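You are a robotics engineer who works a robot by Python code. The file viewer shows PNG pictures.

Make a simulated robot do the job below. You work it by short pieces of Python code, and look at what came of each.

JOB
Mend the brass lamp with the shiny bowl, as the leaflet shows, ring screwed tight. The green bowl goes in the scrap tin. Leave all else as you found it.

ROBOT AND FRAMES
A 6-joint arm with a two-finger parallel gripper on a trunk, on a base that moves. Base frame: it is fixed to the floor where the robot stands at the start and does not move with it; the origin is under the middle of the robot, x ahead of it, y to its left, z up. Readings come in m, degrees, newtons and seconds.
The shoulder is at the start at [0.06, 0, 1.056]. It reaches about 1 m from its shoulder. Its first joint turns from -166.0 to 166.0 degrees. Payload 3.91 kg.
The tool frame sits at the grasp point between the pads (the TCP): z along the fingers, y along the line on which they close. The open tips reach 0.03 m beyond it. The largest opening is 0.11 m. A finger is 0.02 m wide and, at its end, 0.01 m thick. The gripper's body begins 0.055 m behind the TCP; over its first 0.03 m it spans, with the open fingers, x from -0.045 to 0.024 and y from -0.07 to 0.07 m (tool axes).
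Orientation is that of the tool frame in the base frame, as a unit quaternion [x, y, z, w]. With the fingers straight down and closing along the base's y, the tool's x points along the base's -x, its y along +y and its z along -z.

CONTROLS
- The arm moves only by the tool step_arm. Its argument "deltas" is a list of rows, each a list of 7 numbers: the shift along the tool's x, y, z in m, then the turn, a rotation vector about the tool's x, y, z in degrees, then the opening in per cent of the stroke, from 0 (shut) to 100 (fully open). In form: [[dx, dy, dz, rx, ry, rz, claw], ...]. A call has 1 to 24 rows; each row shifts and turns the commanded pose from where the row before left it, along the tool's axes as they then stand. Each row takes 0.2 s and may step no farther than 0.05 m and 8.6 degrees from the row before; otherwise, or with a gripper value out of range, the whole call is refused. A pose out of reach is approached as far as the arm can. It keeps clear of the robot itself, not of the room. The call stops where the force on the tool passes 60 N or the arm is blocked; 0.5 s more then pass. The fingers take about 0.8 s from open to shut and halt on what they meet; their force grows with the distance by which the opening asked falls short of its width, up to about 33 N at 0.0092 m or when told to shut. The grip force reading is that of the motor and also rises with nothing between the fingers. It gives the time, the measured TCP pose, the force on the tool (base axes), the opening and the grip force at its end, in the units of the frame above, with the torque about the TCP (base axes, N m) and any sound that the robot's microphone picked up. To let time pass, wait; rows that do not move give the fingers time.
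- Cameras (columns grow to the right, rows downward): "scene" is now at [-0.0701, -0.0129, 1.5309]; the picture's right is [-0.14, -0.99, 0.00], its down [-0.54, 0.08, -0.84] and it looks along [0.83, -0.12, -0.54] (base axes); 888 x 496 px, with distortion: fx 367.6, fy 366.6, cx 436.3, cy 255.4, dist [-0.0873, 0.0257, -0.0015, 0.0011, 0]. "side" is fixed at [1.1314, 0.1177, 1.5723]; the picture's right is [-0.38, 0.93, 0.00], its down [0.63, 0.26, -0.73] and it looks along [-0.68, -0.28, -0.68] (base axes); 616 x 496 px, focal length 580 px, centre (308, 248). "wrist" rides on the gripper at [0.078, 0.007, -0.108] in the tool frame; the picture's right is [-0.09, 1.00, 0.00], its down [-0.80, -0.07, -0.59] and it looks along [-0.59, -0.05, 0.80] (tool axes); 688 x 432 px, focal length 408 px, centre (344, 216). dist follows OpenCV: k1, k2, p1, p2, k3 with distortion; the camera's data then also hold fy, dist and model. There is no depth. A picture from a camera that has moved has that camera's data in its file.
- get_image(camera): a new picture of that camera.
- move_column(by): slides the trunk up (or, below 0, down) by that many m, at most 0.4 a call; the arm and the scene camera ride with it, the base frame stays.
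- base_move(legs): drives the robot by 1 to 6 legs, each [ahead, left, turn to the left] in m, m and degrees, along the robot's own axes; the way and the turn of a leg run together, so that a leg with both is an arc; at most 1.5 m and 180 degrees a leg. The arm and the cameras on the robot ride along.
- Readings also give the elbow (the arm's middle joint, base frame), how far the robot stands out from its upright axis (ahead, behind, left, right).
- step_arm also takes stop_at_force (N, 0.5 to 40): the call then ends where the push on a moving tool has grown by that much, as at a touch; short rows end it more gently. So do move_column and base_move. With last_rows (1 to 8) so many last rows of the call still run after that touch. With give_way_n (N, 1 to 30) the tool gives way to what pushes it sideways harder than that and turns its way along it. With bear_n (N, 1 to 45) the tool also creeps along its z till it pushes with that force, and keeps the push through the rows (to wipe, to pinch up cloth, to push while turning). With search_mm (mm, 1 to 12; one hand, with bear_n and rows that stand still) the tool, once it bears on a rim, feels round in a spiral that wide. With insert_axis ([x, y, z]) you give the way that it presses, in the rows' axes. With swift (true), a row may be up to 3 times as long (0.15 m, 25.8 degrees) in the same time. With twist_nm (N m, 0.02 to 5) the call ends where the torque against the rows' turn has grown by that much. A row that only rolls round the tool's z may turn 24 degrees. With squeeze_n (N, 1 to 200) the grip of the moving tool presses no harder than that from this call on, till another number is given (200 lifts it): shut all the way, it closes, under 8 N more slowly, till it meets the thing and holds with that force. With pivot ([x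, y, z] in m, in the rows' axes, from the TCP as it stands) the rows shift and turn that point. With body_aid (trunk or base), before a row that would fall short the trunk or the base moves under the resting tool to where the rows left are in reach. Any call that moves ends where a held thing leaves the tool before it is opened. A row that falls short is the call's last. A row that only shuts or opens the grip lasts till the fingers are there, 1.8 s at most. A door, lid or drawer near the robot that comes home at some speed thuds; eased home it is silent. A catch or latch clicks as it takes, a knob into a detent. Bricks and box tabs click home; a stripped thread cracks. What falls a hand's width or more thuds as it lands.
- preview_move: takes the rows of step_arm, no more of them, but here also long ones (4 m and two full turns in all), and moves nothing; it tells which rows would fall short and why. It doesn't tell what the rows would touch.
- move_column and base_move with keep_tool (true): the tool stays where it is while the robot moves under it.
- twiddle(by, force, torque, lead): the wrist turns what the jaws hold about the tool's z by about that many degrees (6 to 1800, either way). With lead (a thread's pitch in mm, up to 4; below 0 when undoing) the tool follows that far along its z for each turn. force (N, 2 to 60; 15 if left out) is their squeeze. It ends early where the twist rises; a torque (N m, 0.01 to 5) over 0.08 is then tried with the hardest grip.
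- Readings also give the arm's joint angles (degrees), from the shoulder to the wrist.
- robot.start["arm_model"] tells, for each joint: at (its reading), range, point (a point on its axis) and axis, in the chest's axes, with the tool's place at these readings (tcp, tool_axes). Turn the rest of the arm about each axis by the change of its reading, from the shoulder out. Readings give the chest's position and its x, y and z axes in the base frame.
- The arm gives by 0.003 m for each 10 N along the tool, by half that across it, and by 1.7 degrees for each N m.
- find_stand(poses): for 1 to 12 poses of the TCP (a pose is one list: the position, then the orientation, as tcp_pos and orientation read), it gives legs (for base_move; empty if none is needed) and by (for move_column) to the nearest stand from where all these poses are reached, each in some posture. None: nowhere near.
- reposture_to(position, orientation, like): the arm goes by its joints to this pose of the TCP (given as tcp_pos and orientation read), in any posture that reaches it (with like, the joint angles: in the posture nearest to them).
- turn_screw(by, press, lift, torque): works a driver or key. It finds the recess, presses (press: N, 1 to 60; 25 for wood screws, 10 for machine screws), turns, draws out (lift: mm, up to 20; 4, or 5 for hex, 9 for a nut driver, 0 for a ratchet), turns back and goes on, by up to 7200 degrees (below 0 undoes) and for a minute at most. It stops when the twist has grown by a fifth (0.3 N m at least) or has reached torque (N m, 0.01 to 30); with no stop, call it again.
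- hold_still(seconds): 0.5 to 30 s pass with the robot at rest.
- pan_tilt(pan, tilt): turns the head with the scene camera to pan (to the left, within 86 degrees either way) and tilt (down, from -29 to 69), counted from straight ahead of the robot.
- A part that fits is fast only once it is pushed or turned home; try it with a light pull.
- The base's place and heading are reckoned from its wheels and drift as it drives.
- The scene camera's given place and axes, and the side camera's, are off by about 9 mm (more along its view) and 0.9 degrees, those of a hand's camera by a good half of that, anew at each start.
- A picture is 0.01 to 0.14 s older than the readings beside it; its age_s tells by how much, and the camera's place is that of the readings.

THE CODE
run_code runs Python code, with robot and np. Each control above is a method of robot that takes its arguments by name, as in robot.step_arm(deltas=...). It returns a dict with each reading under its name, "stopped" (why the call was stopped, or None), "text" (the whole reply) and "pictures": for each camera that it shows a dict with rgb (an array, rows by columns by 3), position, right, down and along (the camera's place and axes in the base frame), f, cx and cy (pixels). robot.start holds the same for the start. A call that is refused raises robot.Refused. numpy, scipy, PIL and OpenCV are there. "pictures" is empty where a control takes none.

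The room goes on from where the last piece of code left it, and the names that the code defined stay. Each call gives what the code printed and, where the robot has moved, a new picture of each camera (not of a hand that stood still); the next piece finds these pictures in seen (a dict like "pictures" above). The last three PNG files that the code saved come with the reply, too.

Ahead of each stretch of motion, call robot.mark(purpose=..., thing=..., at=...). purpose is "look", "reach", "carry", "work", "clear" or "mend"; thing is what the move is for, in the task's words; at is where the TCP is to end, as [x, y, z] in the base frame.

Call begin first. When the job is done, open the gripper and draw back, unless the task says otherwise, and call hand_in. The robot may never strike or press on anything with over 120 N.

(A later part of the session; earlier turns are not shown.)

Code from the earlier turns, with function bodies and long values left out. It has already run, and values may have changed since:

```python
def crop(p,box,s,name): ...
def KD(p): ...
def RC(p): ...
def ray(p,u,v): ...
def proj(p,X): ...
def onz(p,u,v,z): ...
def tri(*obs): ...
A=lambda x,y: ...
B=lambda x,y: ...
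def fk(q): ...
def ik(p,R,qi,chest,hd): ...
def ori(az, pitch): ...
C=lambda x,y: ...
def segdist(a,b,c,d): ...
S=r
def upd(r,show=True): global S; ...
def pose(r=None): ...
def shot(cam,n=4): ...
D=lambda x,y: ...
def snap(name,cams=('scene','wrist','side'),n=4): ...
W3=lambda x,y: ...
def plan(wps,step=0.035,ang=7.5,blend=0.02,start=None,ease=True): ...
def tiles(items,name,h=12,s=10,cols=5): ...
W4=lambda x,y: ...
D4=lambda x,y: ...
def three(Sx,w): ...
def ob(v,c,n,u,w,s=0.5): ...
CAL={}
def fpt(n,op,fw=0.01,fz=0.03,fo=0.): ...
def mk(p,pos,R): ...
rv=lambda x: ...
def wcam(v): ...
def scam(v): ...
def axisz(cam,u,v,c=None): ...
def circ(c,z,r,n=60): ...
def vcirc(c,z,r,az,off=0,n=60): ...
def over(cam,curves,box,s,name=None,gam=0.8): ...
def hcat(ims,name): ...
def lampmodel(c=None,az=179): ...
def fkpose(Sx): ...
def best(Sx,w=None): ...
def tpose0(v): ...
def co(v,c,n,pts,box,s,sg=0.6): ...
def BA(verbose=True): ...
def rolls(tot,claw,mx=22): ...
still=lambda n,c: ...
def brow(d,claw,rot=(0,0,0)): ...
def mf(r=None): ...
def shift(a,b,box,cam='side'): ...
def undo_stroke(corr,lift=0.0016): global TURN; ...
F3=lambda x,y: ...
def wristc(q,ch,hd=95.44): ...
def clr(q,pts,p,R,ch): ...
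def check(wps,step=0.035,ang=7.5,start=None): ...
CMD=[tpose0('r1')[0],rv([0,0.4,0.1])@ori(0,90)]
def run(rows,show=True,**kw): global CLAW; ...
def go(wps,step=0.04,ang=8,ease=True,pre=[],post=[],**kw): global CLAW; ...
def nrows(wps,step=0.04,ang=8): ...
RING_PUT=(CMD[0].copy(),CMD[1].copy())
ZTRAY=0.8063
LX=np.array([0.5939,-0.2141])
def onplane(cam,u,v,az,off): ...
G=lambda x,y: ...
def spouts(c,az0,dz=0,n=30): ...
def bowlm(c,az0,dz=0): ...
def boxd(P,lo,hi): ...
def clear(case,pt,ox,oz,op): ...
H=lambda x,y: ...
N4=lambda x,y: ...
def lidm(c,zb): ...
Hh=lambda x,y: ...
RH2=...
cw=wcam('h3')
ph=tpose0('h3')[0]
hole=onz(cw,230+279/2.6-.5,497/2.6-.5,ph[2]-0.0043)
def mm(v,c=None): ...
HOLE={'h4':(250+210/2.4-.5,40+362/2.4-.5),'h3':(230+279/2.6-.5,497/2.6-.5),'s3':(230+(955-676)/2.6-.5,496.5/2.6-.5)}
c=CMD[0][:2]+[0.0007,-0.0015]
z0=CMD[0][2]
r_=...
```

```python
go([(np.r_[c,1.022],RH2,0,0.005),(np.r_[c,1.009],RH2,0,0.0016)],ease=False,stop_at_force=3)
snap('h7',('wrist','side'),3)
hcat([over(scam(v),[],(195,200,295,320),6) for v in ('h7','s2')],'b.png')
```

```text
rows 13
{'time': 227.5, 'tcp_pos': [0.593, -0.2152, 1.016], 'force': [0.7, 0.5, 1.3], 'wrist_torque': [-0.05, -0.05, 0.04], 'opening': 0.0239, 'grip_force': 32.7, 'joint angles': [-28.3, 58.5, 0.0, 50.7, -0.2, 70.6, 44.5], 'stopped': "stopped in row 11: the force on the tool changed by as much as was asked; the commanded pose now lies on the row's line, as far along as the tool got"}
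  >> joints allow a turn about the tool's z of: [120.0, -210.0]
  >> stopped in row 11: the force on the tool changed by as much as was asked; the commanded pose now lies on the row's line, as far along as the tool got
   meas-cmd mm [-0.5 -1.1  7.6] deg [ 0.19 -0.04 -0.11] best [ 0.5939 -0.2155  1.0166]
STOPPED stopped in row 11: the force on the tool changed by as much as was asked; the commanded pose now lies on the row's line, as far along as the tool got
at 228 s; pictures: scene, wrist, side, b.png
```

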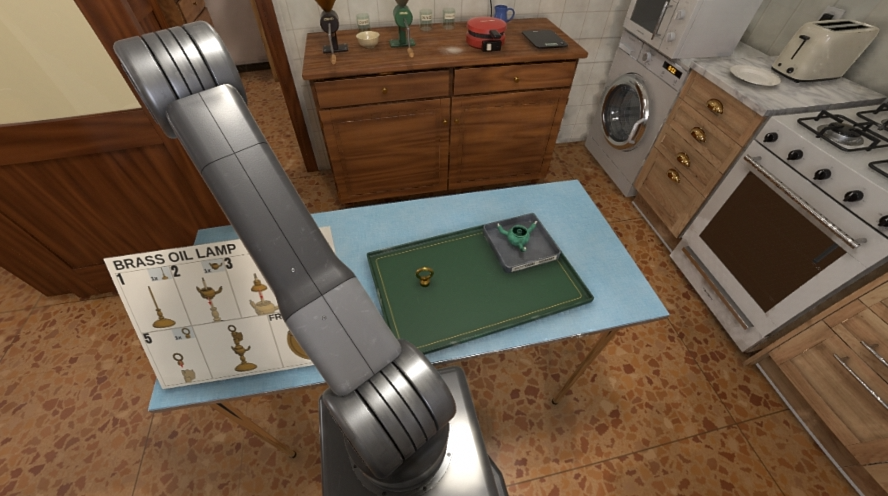

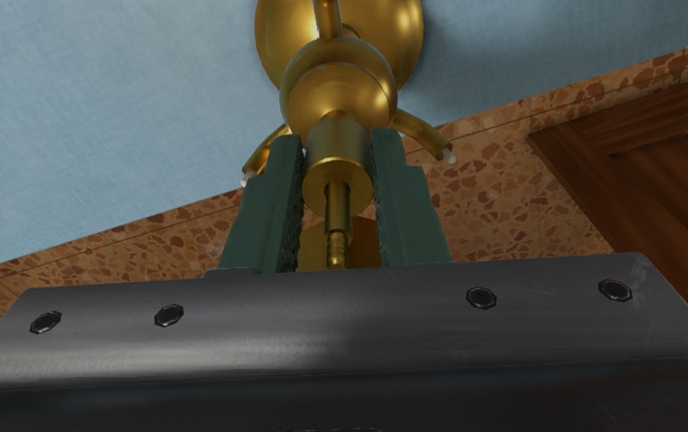

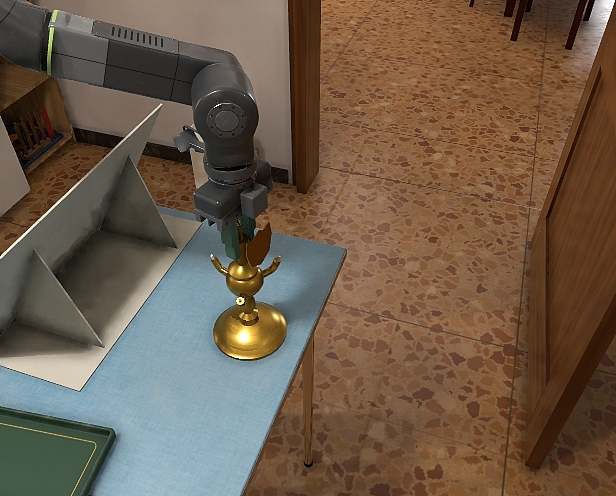

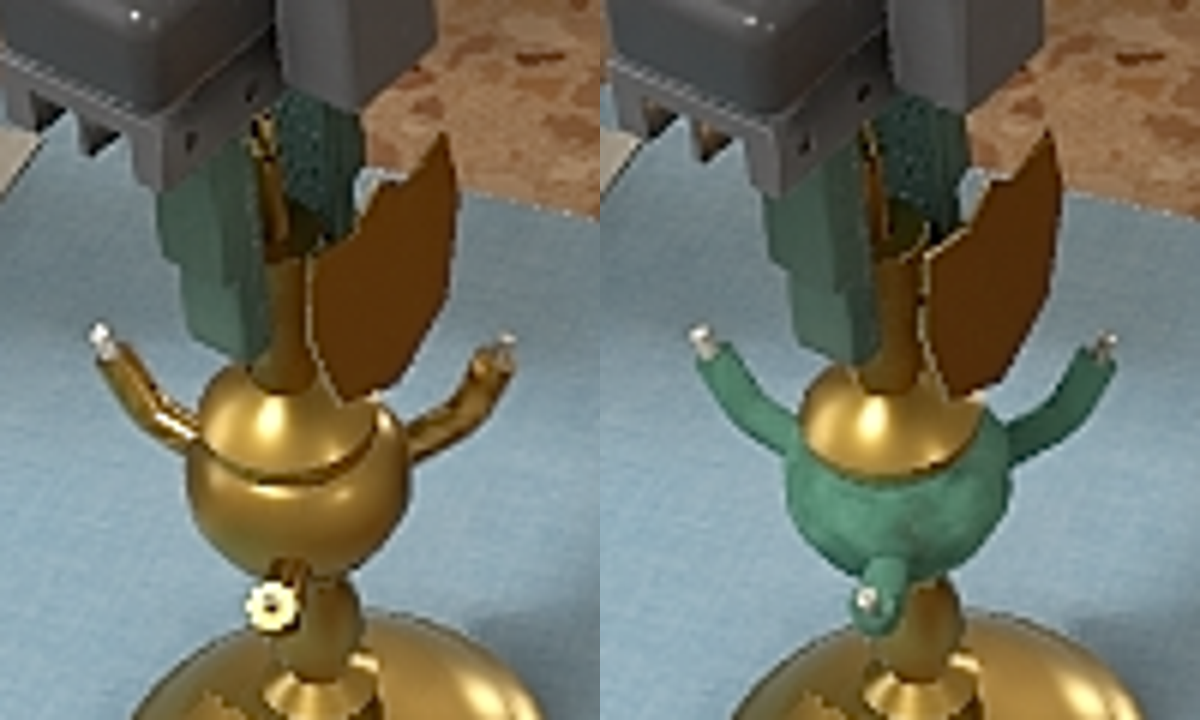

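```python
p=CMD[0].copy()
robot.mark(purpose="clear",thing="the shield",at=[float(v) for v in p+[0,0,0.08]])
go([(p+[0,0,0.08],RH2,38,0.028)],pre=still(1,36))
snap('h8',('wrist','side'),3)
pr=RING_PUT[0];RR=ori(0,90)
robot.mark(purpose="reach",thing="the ring",at=[float(v) for v in pr])
wps=[(CMD[0]+[0.01,0,0.02],RH2,38),([0.88,-0.28,1.09],ori(-35,90),36),([0.975,-0.395,0.99],ori(-3,90),35),(pr+[0,0,0.10],RR,35),(pr+[0,0,0.06],RR,35,0.025)]
go(wps,0.045)
snap('q1')
m=[circ(pr[:2],ZTRAY+0.013,0.012,30),circ(pr[:2],ZTRAY,0.012,30),vcirc(pr[:2],ZTRAY+0.042,0.0188,0)]
hcat([over(wcam('q1'),m,(300,45,375,170),6),over(wcam('r3'),m,(300,45,375,170),6),over(scam('q1'),[],(200,210,285,335),6)],'a.png')
over(wcam('h8'),[],(230,0,460,230),4,'b.png')
print(shift('r3','q1',(305,50,370,118),'wrist'),shift('r3','q1',(315,120,360,168),'wrist'),tpose0('r3')[0],tpose0('q1')[0])
```

```text
rows 6
{'time': 229.3, 'tcp_pos': [0.5936, -0.2148, 1.0967], 'force': [-0.7, 0.5, 0.2], 'wrist_torque': [-0.02, 0.03, 0.01], 'opening': 0.0421, 'grip_force': 0.0, 'joint angles': [-28.3, 54.1, 0.0, 45.9, -0.2, 79.9, 44.5], 'stopped': None}
  >> joints allow a turn about the tool's z of: [120.0, -210.0]
   meas-cmd mm [ 0.2  0.4 -0. ] deg [ 0.15 -0.16 -0.13] best [ 0.594  -0.2151  1.0966]
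rows 18
{'time': 233.9, 'tcp_pos': [0.9838, -0.4103, 0.9172], 'force': [0.8, -0.5, -0.5], 'wrist_torque': [0.03, -0.04, 0.02], 'opening': 0.0394, 'grip_force': 0.0, 'joint angles': [6.7, 44.5, 0.0, 106.7, -0.4, 28.7, -90.8], 'stopped': None}
  >> joints allow a turn about the tool's z of: [260.0, -80.0]
   meas-cmd mm [-0.8  1.4 -1.1] deg [ 0.04 -0.13 -0.11] best [ 0.9839 -0.41    0.9174]
[4.48 0.93] [5.1  1.52] [ 0.9847 -0.4125  0.9199] [ 0.9842 -0.4106  0.9174]
at 234 s; pictures: scene, wrist, side, a.png, b.png
```

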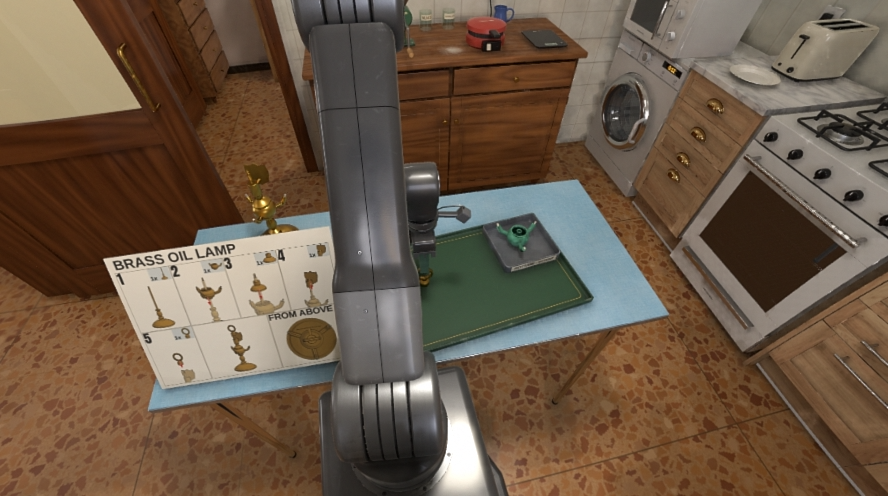

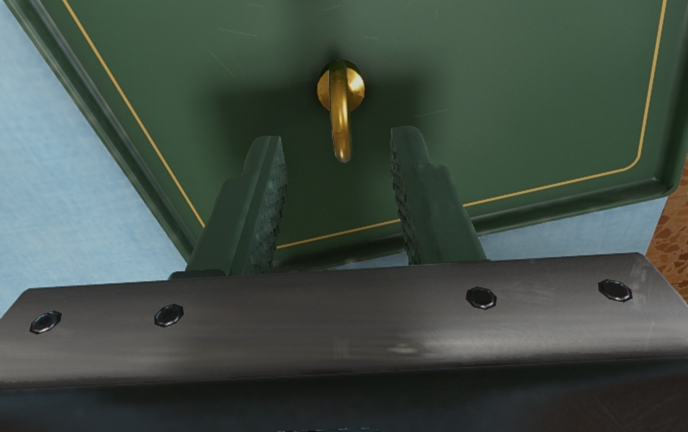

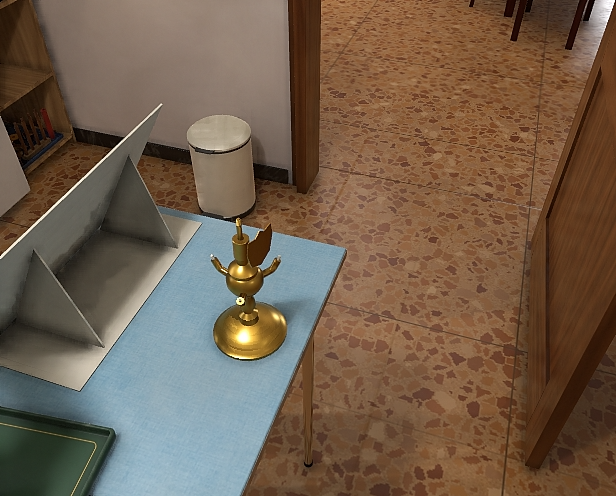

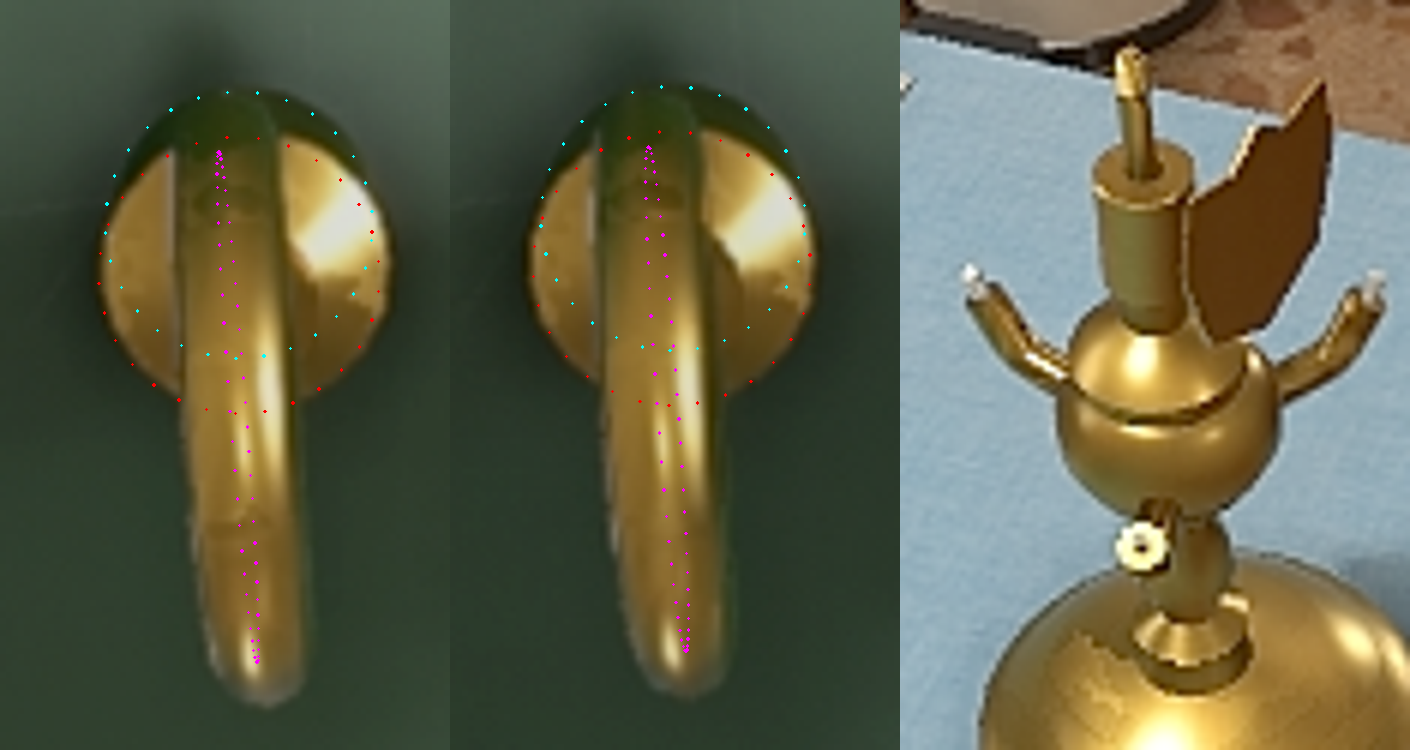

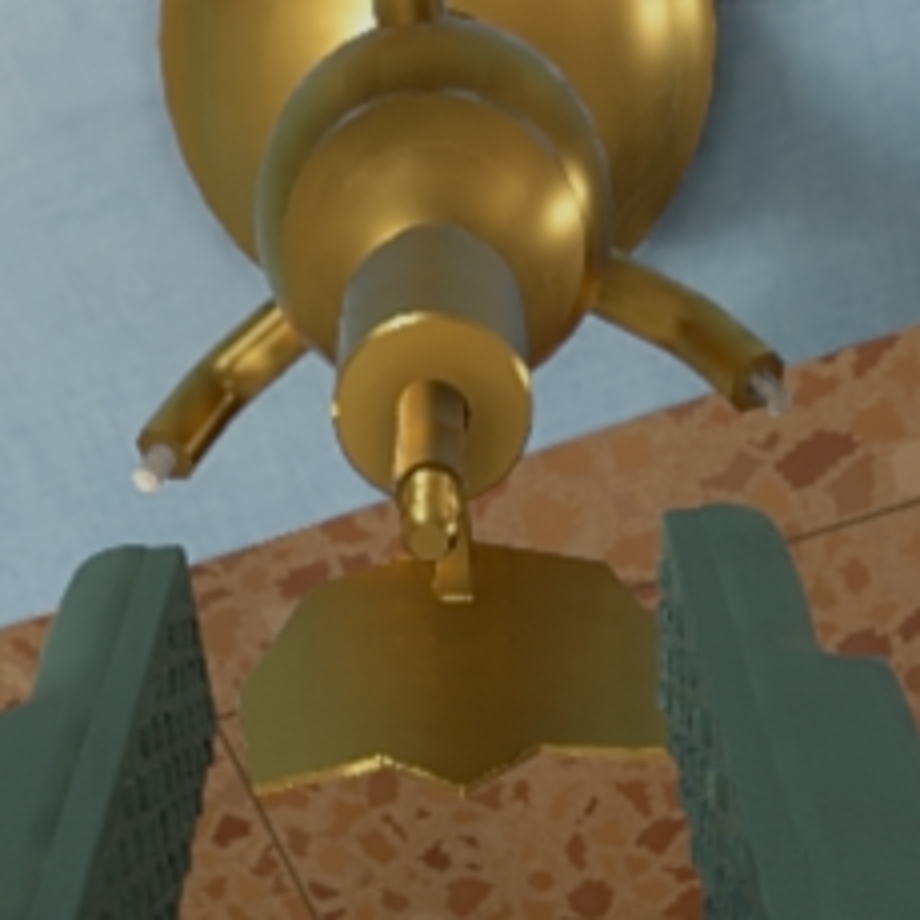

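```python
cw=wcam('h8');a=onz(cw,230+256/4-.5,793/4-.5,1.036);b=onz(cw,230+668/4-.5,750/4-.5,1.036);w1=onz(cw,230+146/4-.5,478/4-.5,0.9455);w2=onz(cw,230+777/4-.5,398/4-.5,0.9455)
print('plate',np.degrees(np.arctan2(*(a-b)[1::-1]))+90,'spout gap',np.degrees(np.arctan2(*(w1-w2)[1::-1]))+90)
cw=wcam('q1');c=onz(cw,300+248/6-.5,45+272/6-.5,ZTRAY+0.013);print(c)
CMD[0]=tpose0('q1')[0]
go([(np.r_[c[:2],0.895],RR,28),(np.r_[c[:2],0.8588],RR,20)],step=0.018)
snap('q2',('wrist',),3)
def nutm(v):
    p,R=tpose0(v);c=p+R@[0,0,0.0395];return [circ(c,c[2],0.0119,40),circ(c,c[2]-0.013,0.0119,40),vcirc(c,c[2]+0.029,0.0222,np.degrees(np.arctan2(R[1,0],R[0,0])),n=120)]
hcat([over(wcam(v),nutm(v),(300,90,375,255),5) for v in ('q2','r2','p5')],'a.png')
```

```text
plate 81.867022707044 spout gap 82.38483193656015
[ 0.9853 -0.4123  0.8193]
rows 6
{'time': 235.5, 'tcp_pos': [0.9856, -0.413, 0.8584], 'force': [-0.8, -0.2, -0.5], 'wrist_torque': [0.04, 0.0, 0.0], 'opening': 0.0221, 'grip_force': 0.0, 'joint angles': [7.0, 53.1, 0.0, 106.3, 0.0, 20.3, -91.4], 'stopped': None}
  >> joints allow a turn about the tool's z of: [260.0, -80.0]
   meas-cmd mm [ 0.1  0.1 -0.3] deg [ 0.25  0.02 -0.2 ] best [ 0.9854 -0.4122  0.8585]
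at 236 s; pictures: scene, wrist, side, a.png
```

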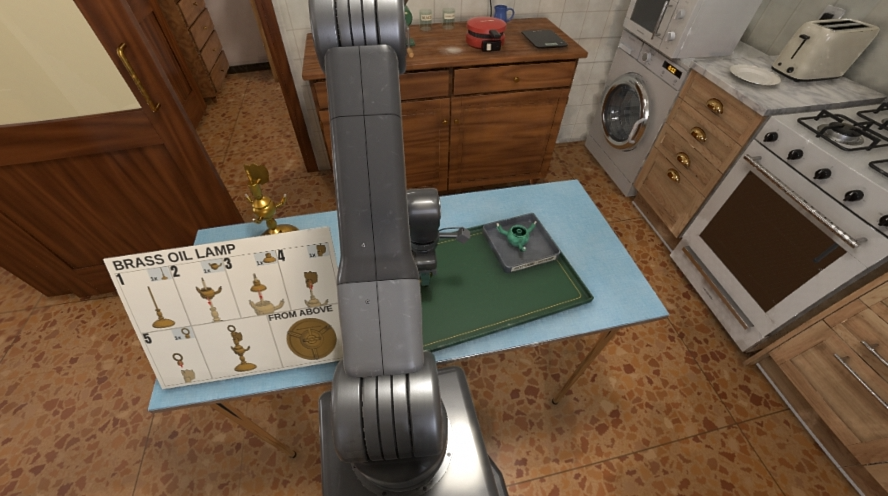

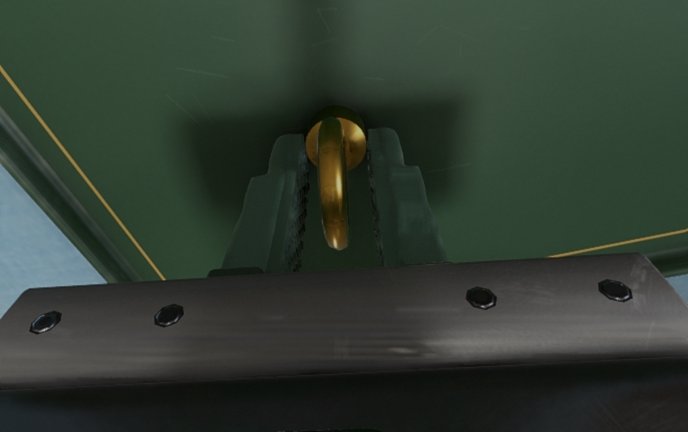

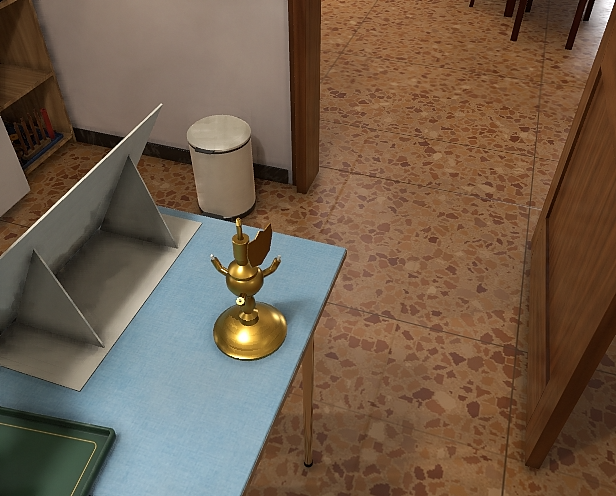

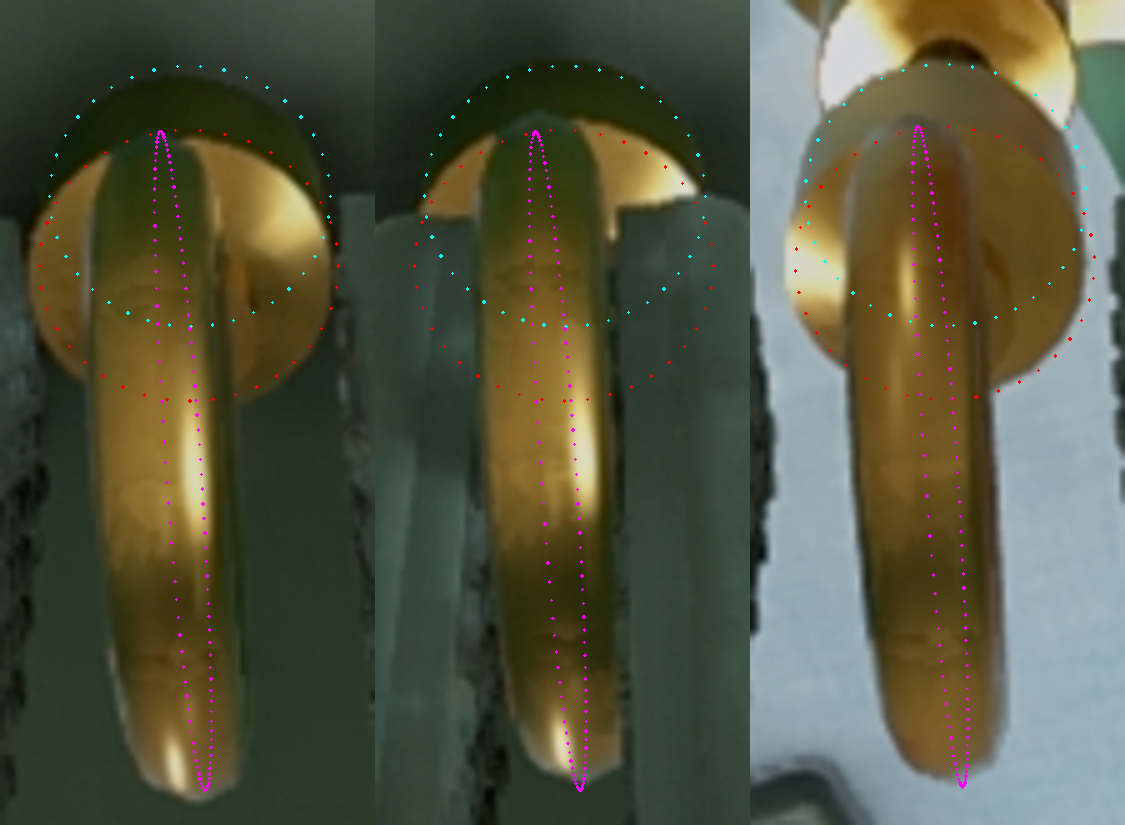

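```python
run([[-0.0006,0,0,0,0,0,14]]+still(3,0))
snap('q3',('wrist',),3)
if 0.005<S['opening']<0.011:
    robot.mark(purpose="carry",thing="the ring, onto the rod's thread",at=[0.594,-0.214,1.093])
    p=CMD[0].copy();RQ=ori(102,90)
    wps=[(p+[0,0,0.03],RR,0,0.02),(p+[0,0.005,0.12],RR,0),([0.88,-0.28,1.10],ori(35,90),0),([0.66,-0.222,1.135],ori(98,90),0),(np.r_[LX,1.13],RQ,0,0.03),(np.r_[LX,1.106],RQ,0,0.015)]
    go(wps,0.045)
    snap('q4')
    def lm(v): return nutm(v)[:2]+[circ(LX,1.0095,0.012,40),np.vstack([np.c_[np.full(10,LX[0]+s*0.0036),np.full(10,LX[1]+s*.0007),np.linspace(1.01,1.046,10)] for s in (-1,1)]),spouts(LX,141.9,n=6)]
    hcat([over(wcam(v),lm(v),(290,10,450,260),4) for v in ('q4','u1550')],'a.png')
    hcat([over(scam(v),nutm(v)[:2],(210,180,270,255),10) for v in ('q4','u1550')],'b.png')
```

```text
{'time': 236.9, 'tcp_pos': [0.9842, -0.4119, 0.8596], 'force': [0.4, -0.4, 3.8], 'wrist_torque': [0.0, -0.02, -0.04], 'opening': 0.0077, 'grip_force': 33.0, 'joint angles': [6.9, 53.1, 0.0, 106.3, 0.0, 20.6, -91.3], 'stopped': None}
  >> mean force: [0.09, -0.27, 2.63]
  >> joints allow a turn about the tool's z of: [260.0, -80.0]
   meas-cmd mm [-0.3  0.1  0.4] deg [-0.01  0.03 -0.2 ] best [ 0.9844 -0.4122  0.8592]
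rows 22
{'time': 242.4, 'tcp_pos': [0.5947, -0.2146, 1.1071], 'force': [0.3, -0.1, -0.9], 'wrist_torque': [0.01, -0.04, -0.03], 'opening': 0.0077, 'grip_force': 33.3, 'joint angles': [-28.0, 53.5, 0.0, 45.1, 0.2, 81.2, -158.5], 'stopped': None}
  >> joints allow a turn about the tool's z of: [330.0, -10.0]
   meas-cmd mm [ 1.1 -0.2  0.9] deg [-0.    0.21  0.04] best [ 0.595  -0.2143  1.1069]
at 242 s; pictures: scene, wrist, side, a.png, b.png
```

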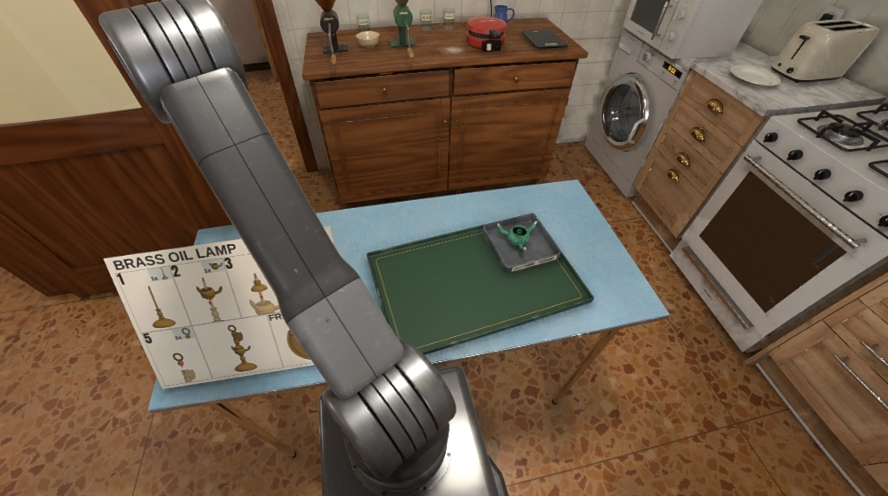

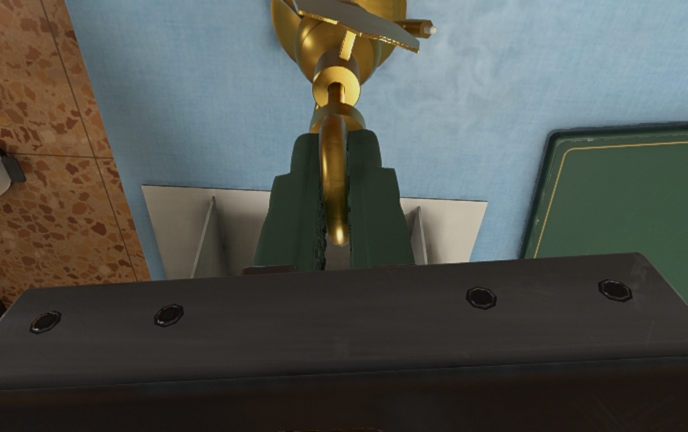

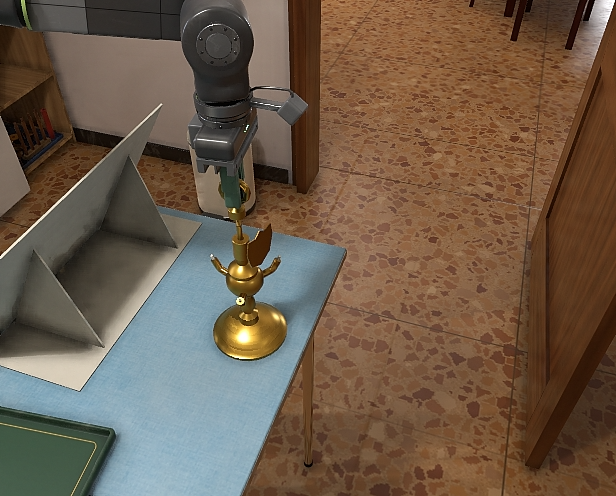

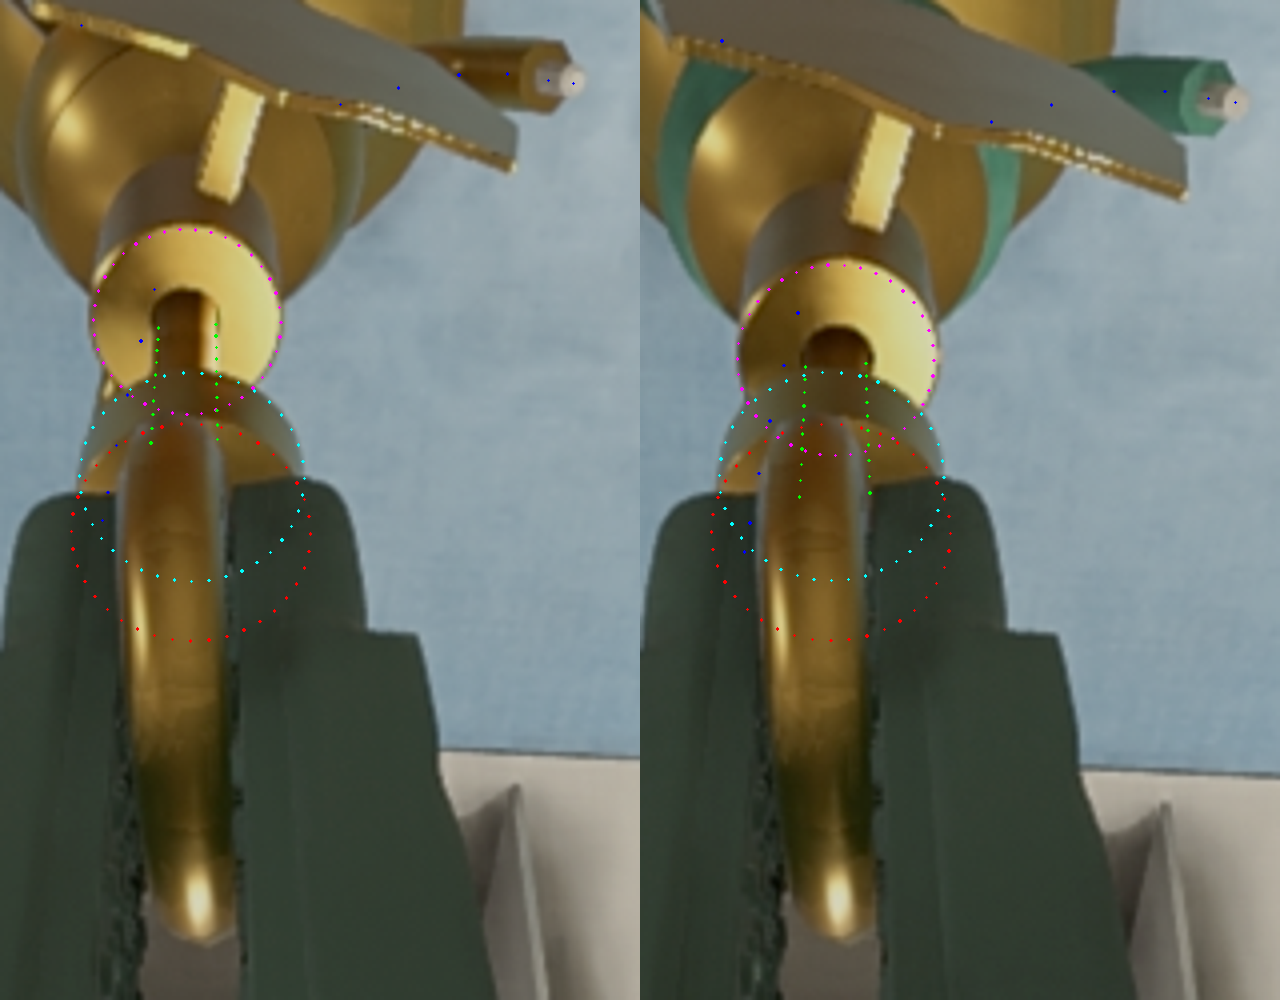

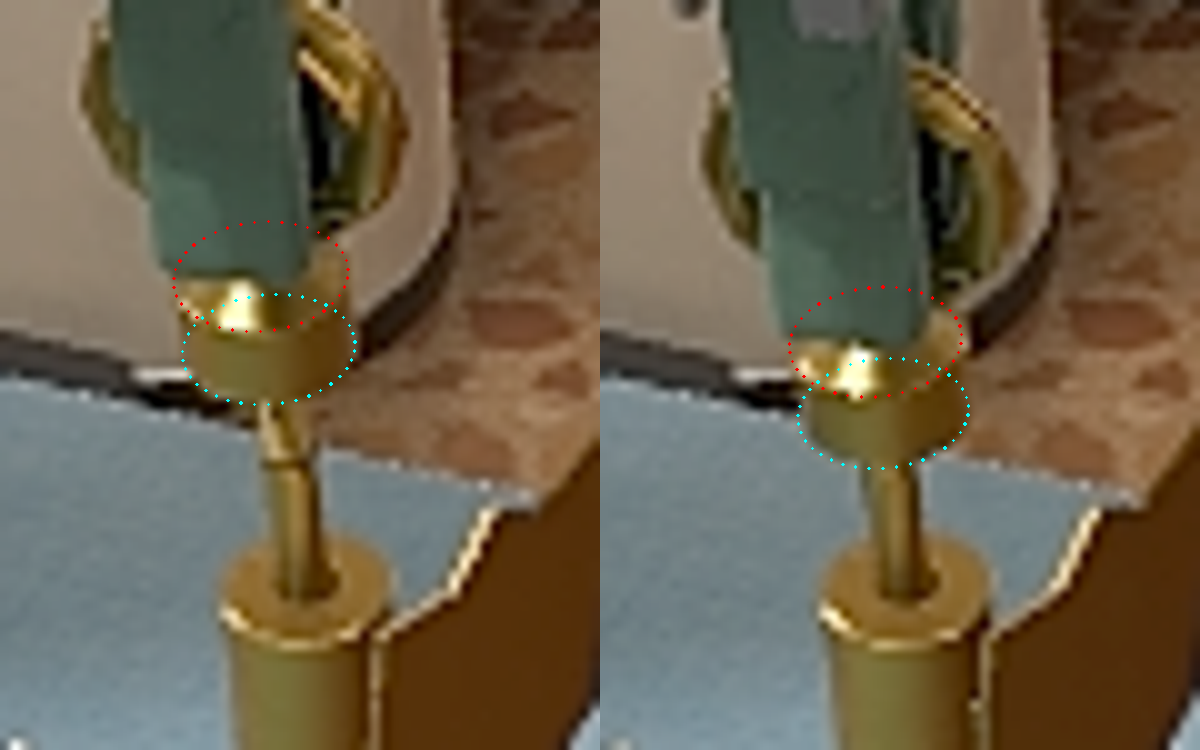

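```python
CMD[0]=tpose0('q4')[0];c=CMD[0][:2]+[-0.0013,0.0]
go([(np.r_[c,1.103],RQ,0),(np.r_[c,1.1002],RQ,0)],step=0.002,ease=False,stop_at_force=3)
snap('q5',('wrist','side'),3)
hcat([over(wcam(v),lm(v),(300,55,380,135),8) for v in ('q5','u1550')],'a.png')
hcat([over(scam(v),nutm(v)[:2],(210,180,270,255),10) for v in ('q5','u1550')],'b.png')
print(tpose0('q5')[0],tpose0('u1550')[0],shift('u1550','q5',(222,180,252,222)))
```

```text
rows 4
{'time': 243.6, 'tcp_pos': [0.5934, -0.2139, 1.0983], 'force': [-0.4, 0.3, -2.3], 'wrist_torque': [0.0, -0.03, 0.04], 'opening': 0.0077, 'grip_force': 32.6, 'joint angles': [-28.1, 53.9, 0.0, 45.5, 0.2, 80.4, -158.4], 'stopped': None}
  >> joints allow a turn about the tool's z of: [330.0, -10.0]
   meas-cmd mm [-0.1  0.7 -1.3] deg [-0.    0.2  -0.04] best [ 0.5937 -0.214   1.0989]
[ 0.5938 -0.2143  1.0996] [ 0.5936 -0.2142  1.0947] [-0.62 -2.21]
at 244 s; pictures: scene, wrist, side, a.png, b.png
```

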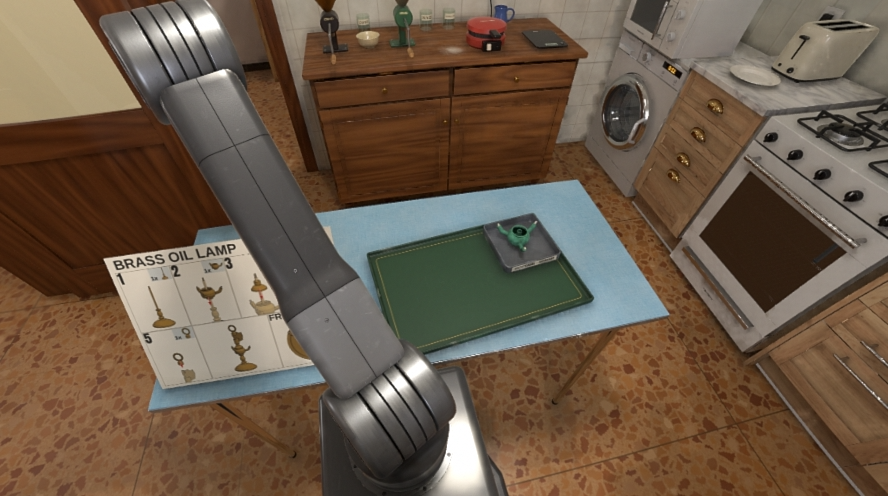

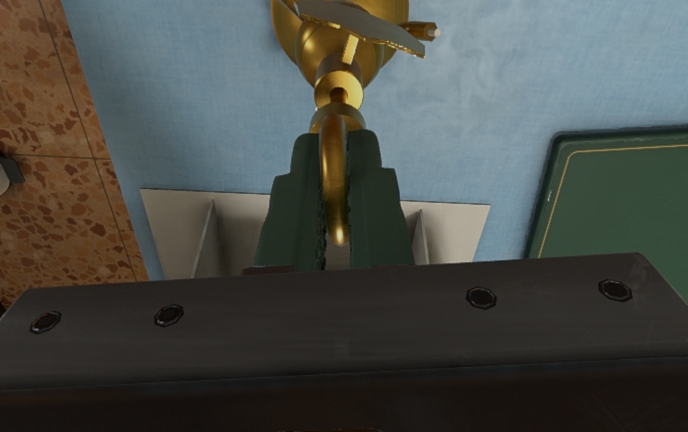

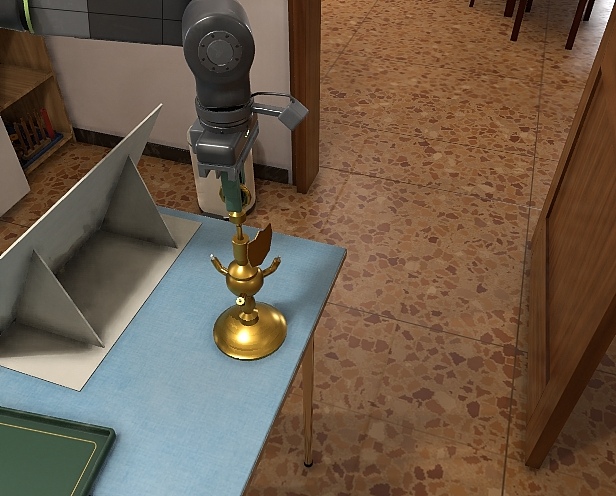

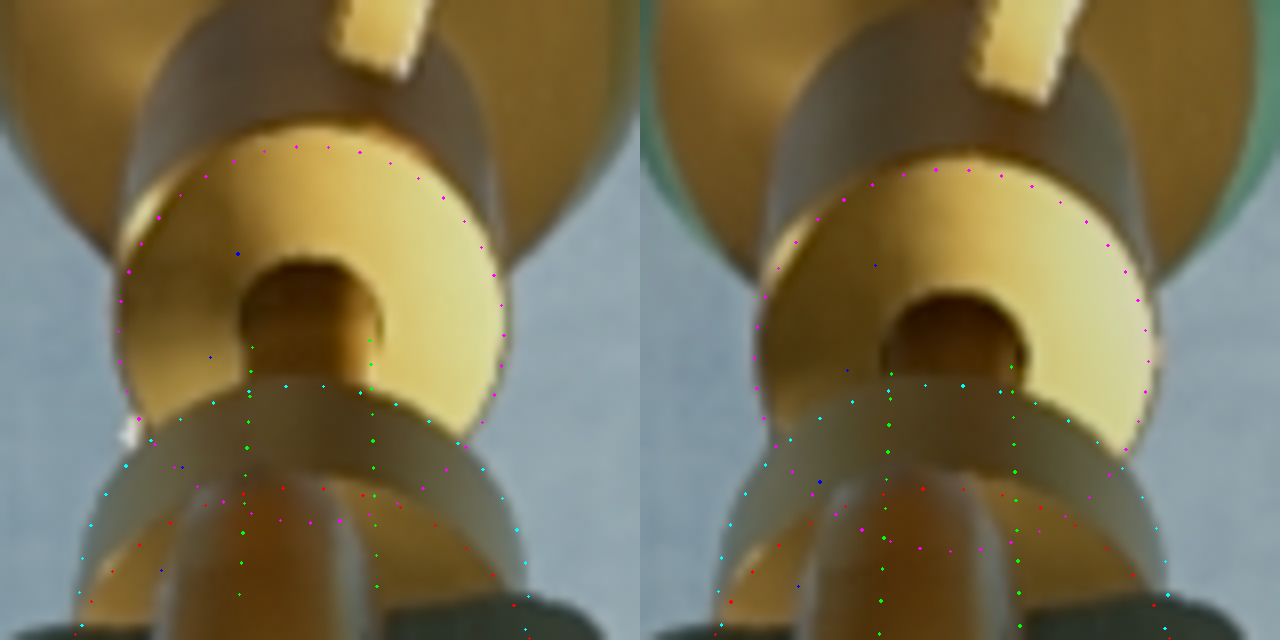

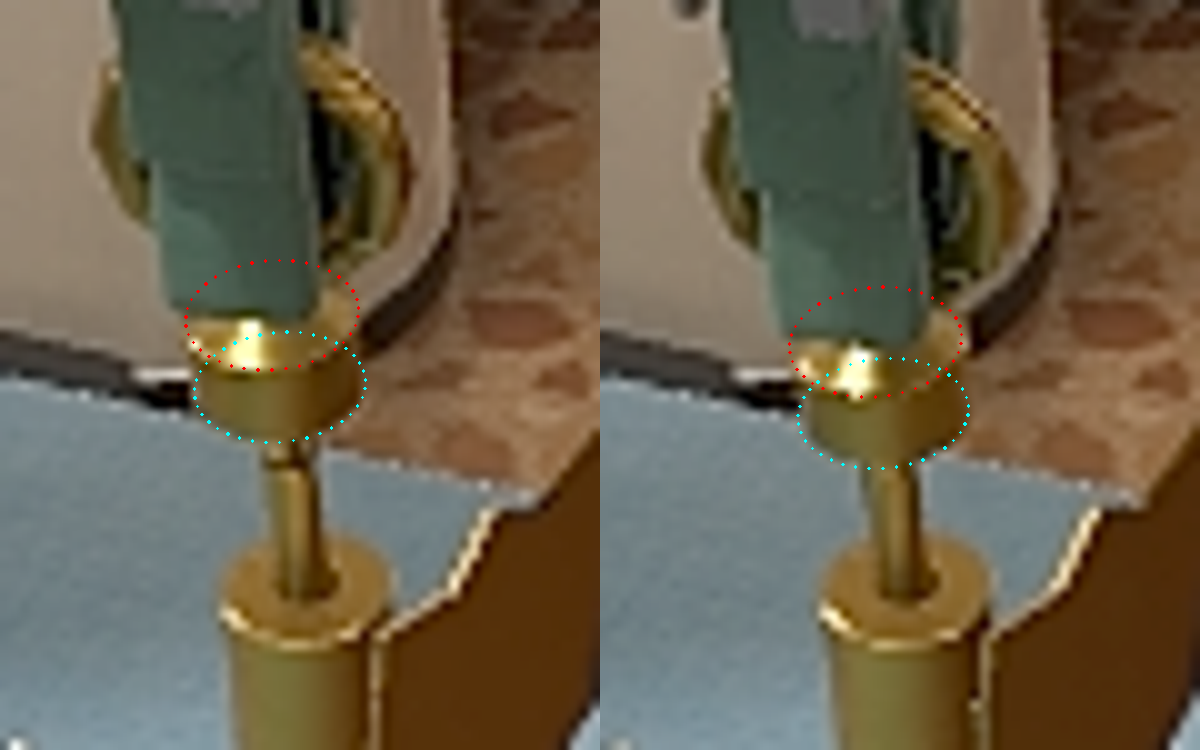

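```python
c=CMD[0][:2]+[-0.0001,0.0001]
go([(np.r_[c,1.088],RQ,0)],step=0.001,ease=False,stop_at_force=4)
snap('q6',('wrist','side'),3)
print(tpose0('q6')[0],'nut',shift('p5','q6',(226,224,250,235)),shift('u1550','q6',(222,180,252,232)),shift('u1370','q6',(222,180,252,232)))
hcat([over(scam(v),[],(215,190,260,255),10) for v in ('q6','u1550','u1370')],'b.png')
```

```text
rows 13
{'time': 246.0, 'tcp_pos': [0.5942, -0.2134, 1.0927], 'force': [0.6, 1.6, -0.3], 'wrist_torque': [0.02, -0.06, 0.0], 'opening': 0.0077, 'grip_force': 33.0, 'joint angles': [-28.2, 54.3, 0.0, 46.0, 0.1, 79.6, -158.3], 'stopped': "stopped in row 9: the force on the tool changed by as much as was asked; the commanded pose now lies on the row's line, as far along as the tool got"}
  >> joints allow a turn about the tool's z of: [330.0, -10.0]
  >> stopped in row 9: the force on the tool changed by as much as was asked; the commanded pose now lies on the row's line, as far along as the tool got
   meas-cmd mm [0.1 0.7 4.3] deg [-0.01  0.06 -0.03] best [ 0.5938 -0.2139  1.0923]
STOPPED stopped in row 9: the force on the tool changed by as much as was asked; the commanded pose now lies on the row's line, as far along as the tool got
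[ 0.5939 -0.2141  1.0924] nut [-0.28 -1.96] [-0.19  0.92] [-0.04 -0.11]
at 246 s; pictures: scene, wrist, side, b.png
```

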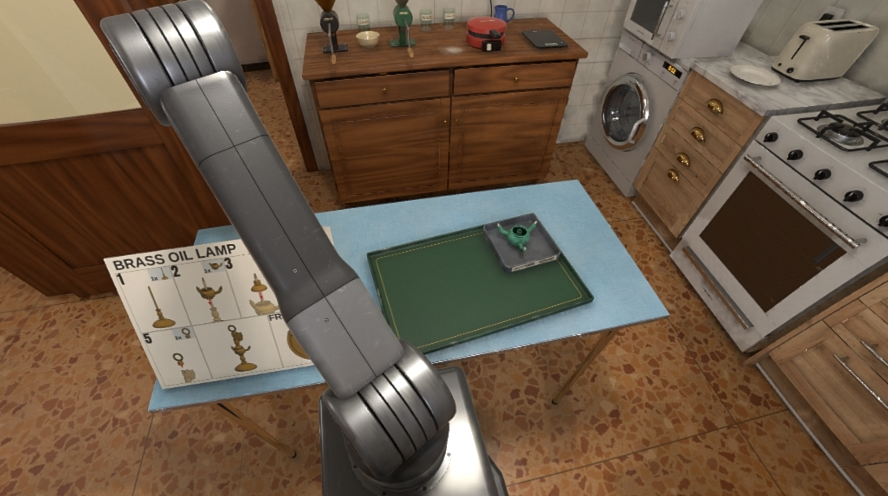

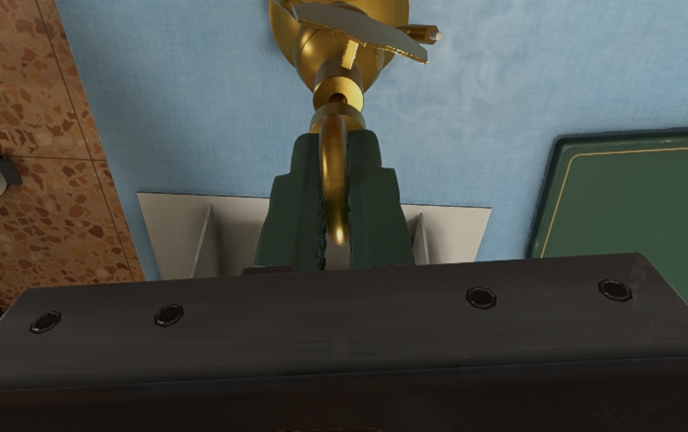

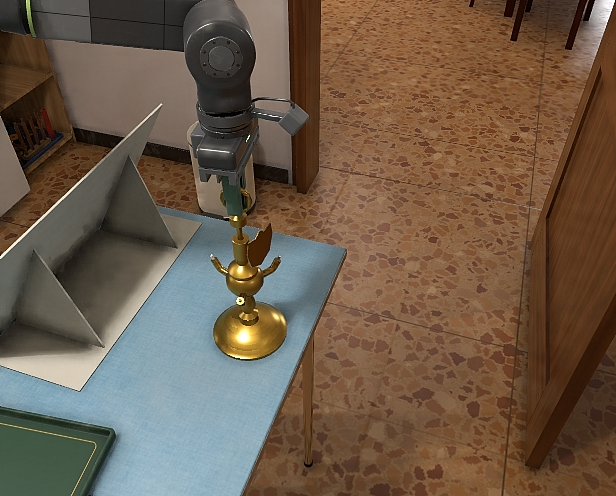

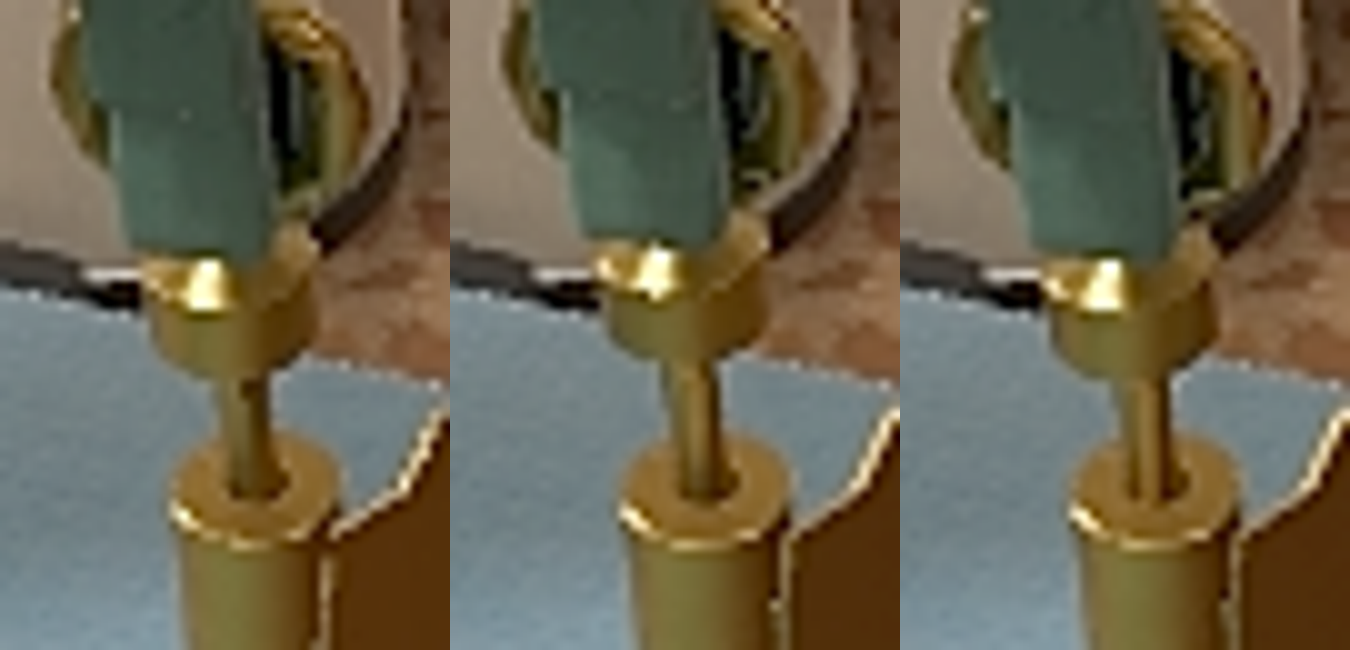

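```python
robot.mark(purpose="work",thing="screw the ring on",at=[0.594,-0.214,1.088])
r_=run([[0,0,0.002,0,0,0,0]]+rolls(315,0,18)+still(3,0),twist_nm=0.15)
snap('q7',('wrist','side'),3)
print('foot',shift('q6','q7',(205,325,295,368)),'bowl',shift('q6','q7',(205,250,285,305)),'nut',shift('p5','q7',(226,224,250,235)))
if not r_['stopped']:
    run([[0,0,-0.0026,0,0,0,0]]+still(4,0));snap('q8',('wrist','side'),3)
    print('nut',shift('p5','q8',(226,224,250,235)))
hcat([over(scam(v),[],(205,180,290,310),5) for v in ('q6','q7','g0')],'b.png')
```

```text
{'time': 250.6, 'tcp_pos': [0.5935, -0.2136, 1.0917], 'force': [0.3, 3.6, 2.1], 'wrist_torque': [-0.05, 0.01, -0.03], 'opening': 0.0077, 'grip_force': 33.1, 'joint angles': [-28.3, 54.3, 0.0, 46.1, -0.1, 79.5, 157.2], 'stopped': None}
  >> mean force: [0.88, 3.65, 2.93]
  >> joints allow a turn about the tool's z of: [10.0, -330.0]
   meas-cmd mm [-0.4 -0.2  1.3] deg [ 0.04 -0.02 -0.46] best [ 0.5933 -0.2141  1.0916]
foot [-0.   -0.01] bowl [-0.   -0.01] nut [-0.28 -1.75]
{'time': 251.7, 'tcp_pos': [0.5935, -0.2135, 1.0917], 'force': [1.3, 1.1, -5.8], 'wrist_torque': [0.03, 0.02, -0.01], 'opening': 0.0077, 'grip_force': 33.1, 'joint angles': [-28.3, 54.3, 0.0, 46.1, -0.1, 79.5, 156.9], 'stopped': None}
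  >> mean force: [1.97, 1.12, -4.58]
  >> joints allow a turn about the tool's z of: [10.0, -330.0]
   meas-cmd mm [-0.8  0.3 -1.3] deg [ 0.08 -0.04 -0.14] best [ 0.593  -0.2135  1.0916]
nut [-0.31 -1.76]
at 252 s; pictures: scene, wrist, side, b.png
```

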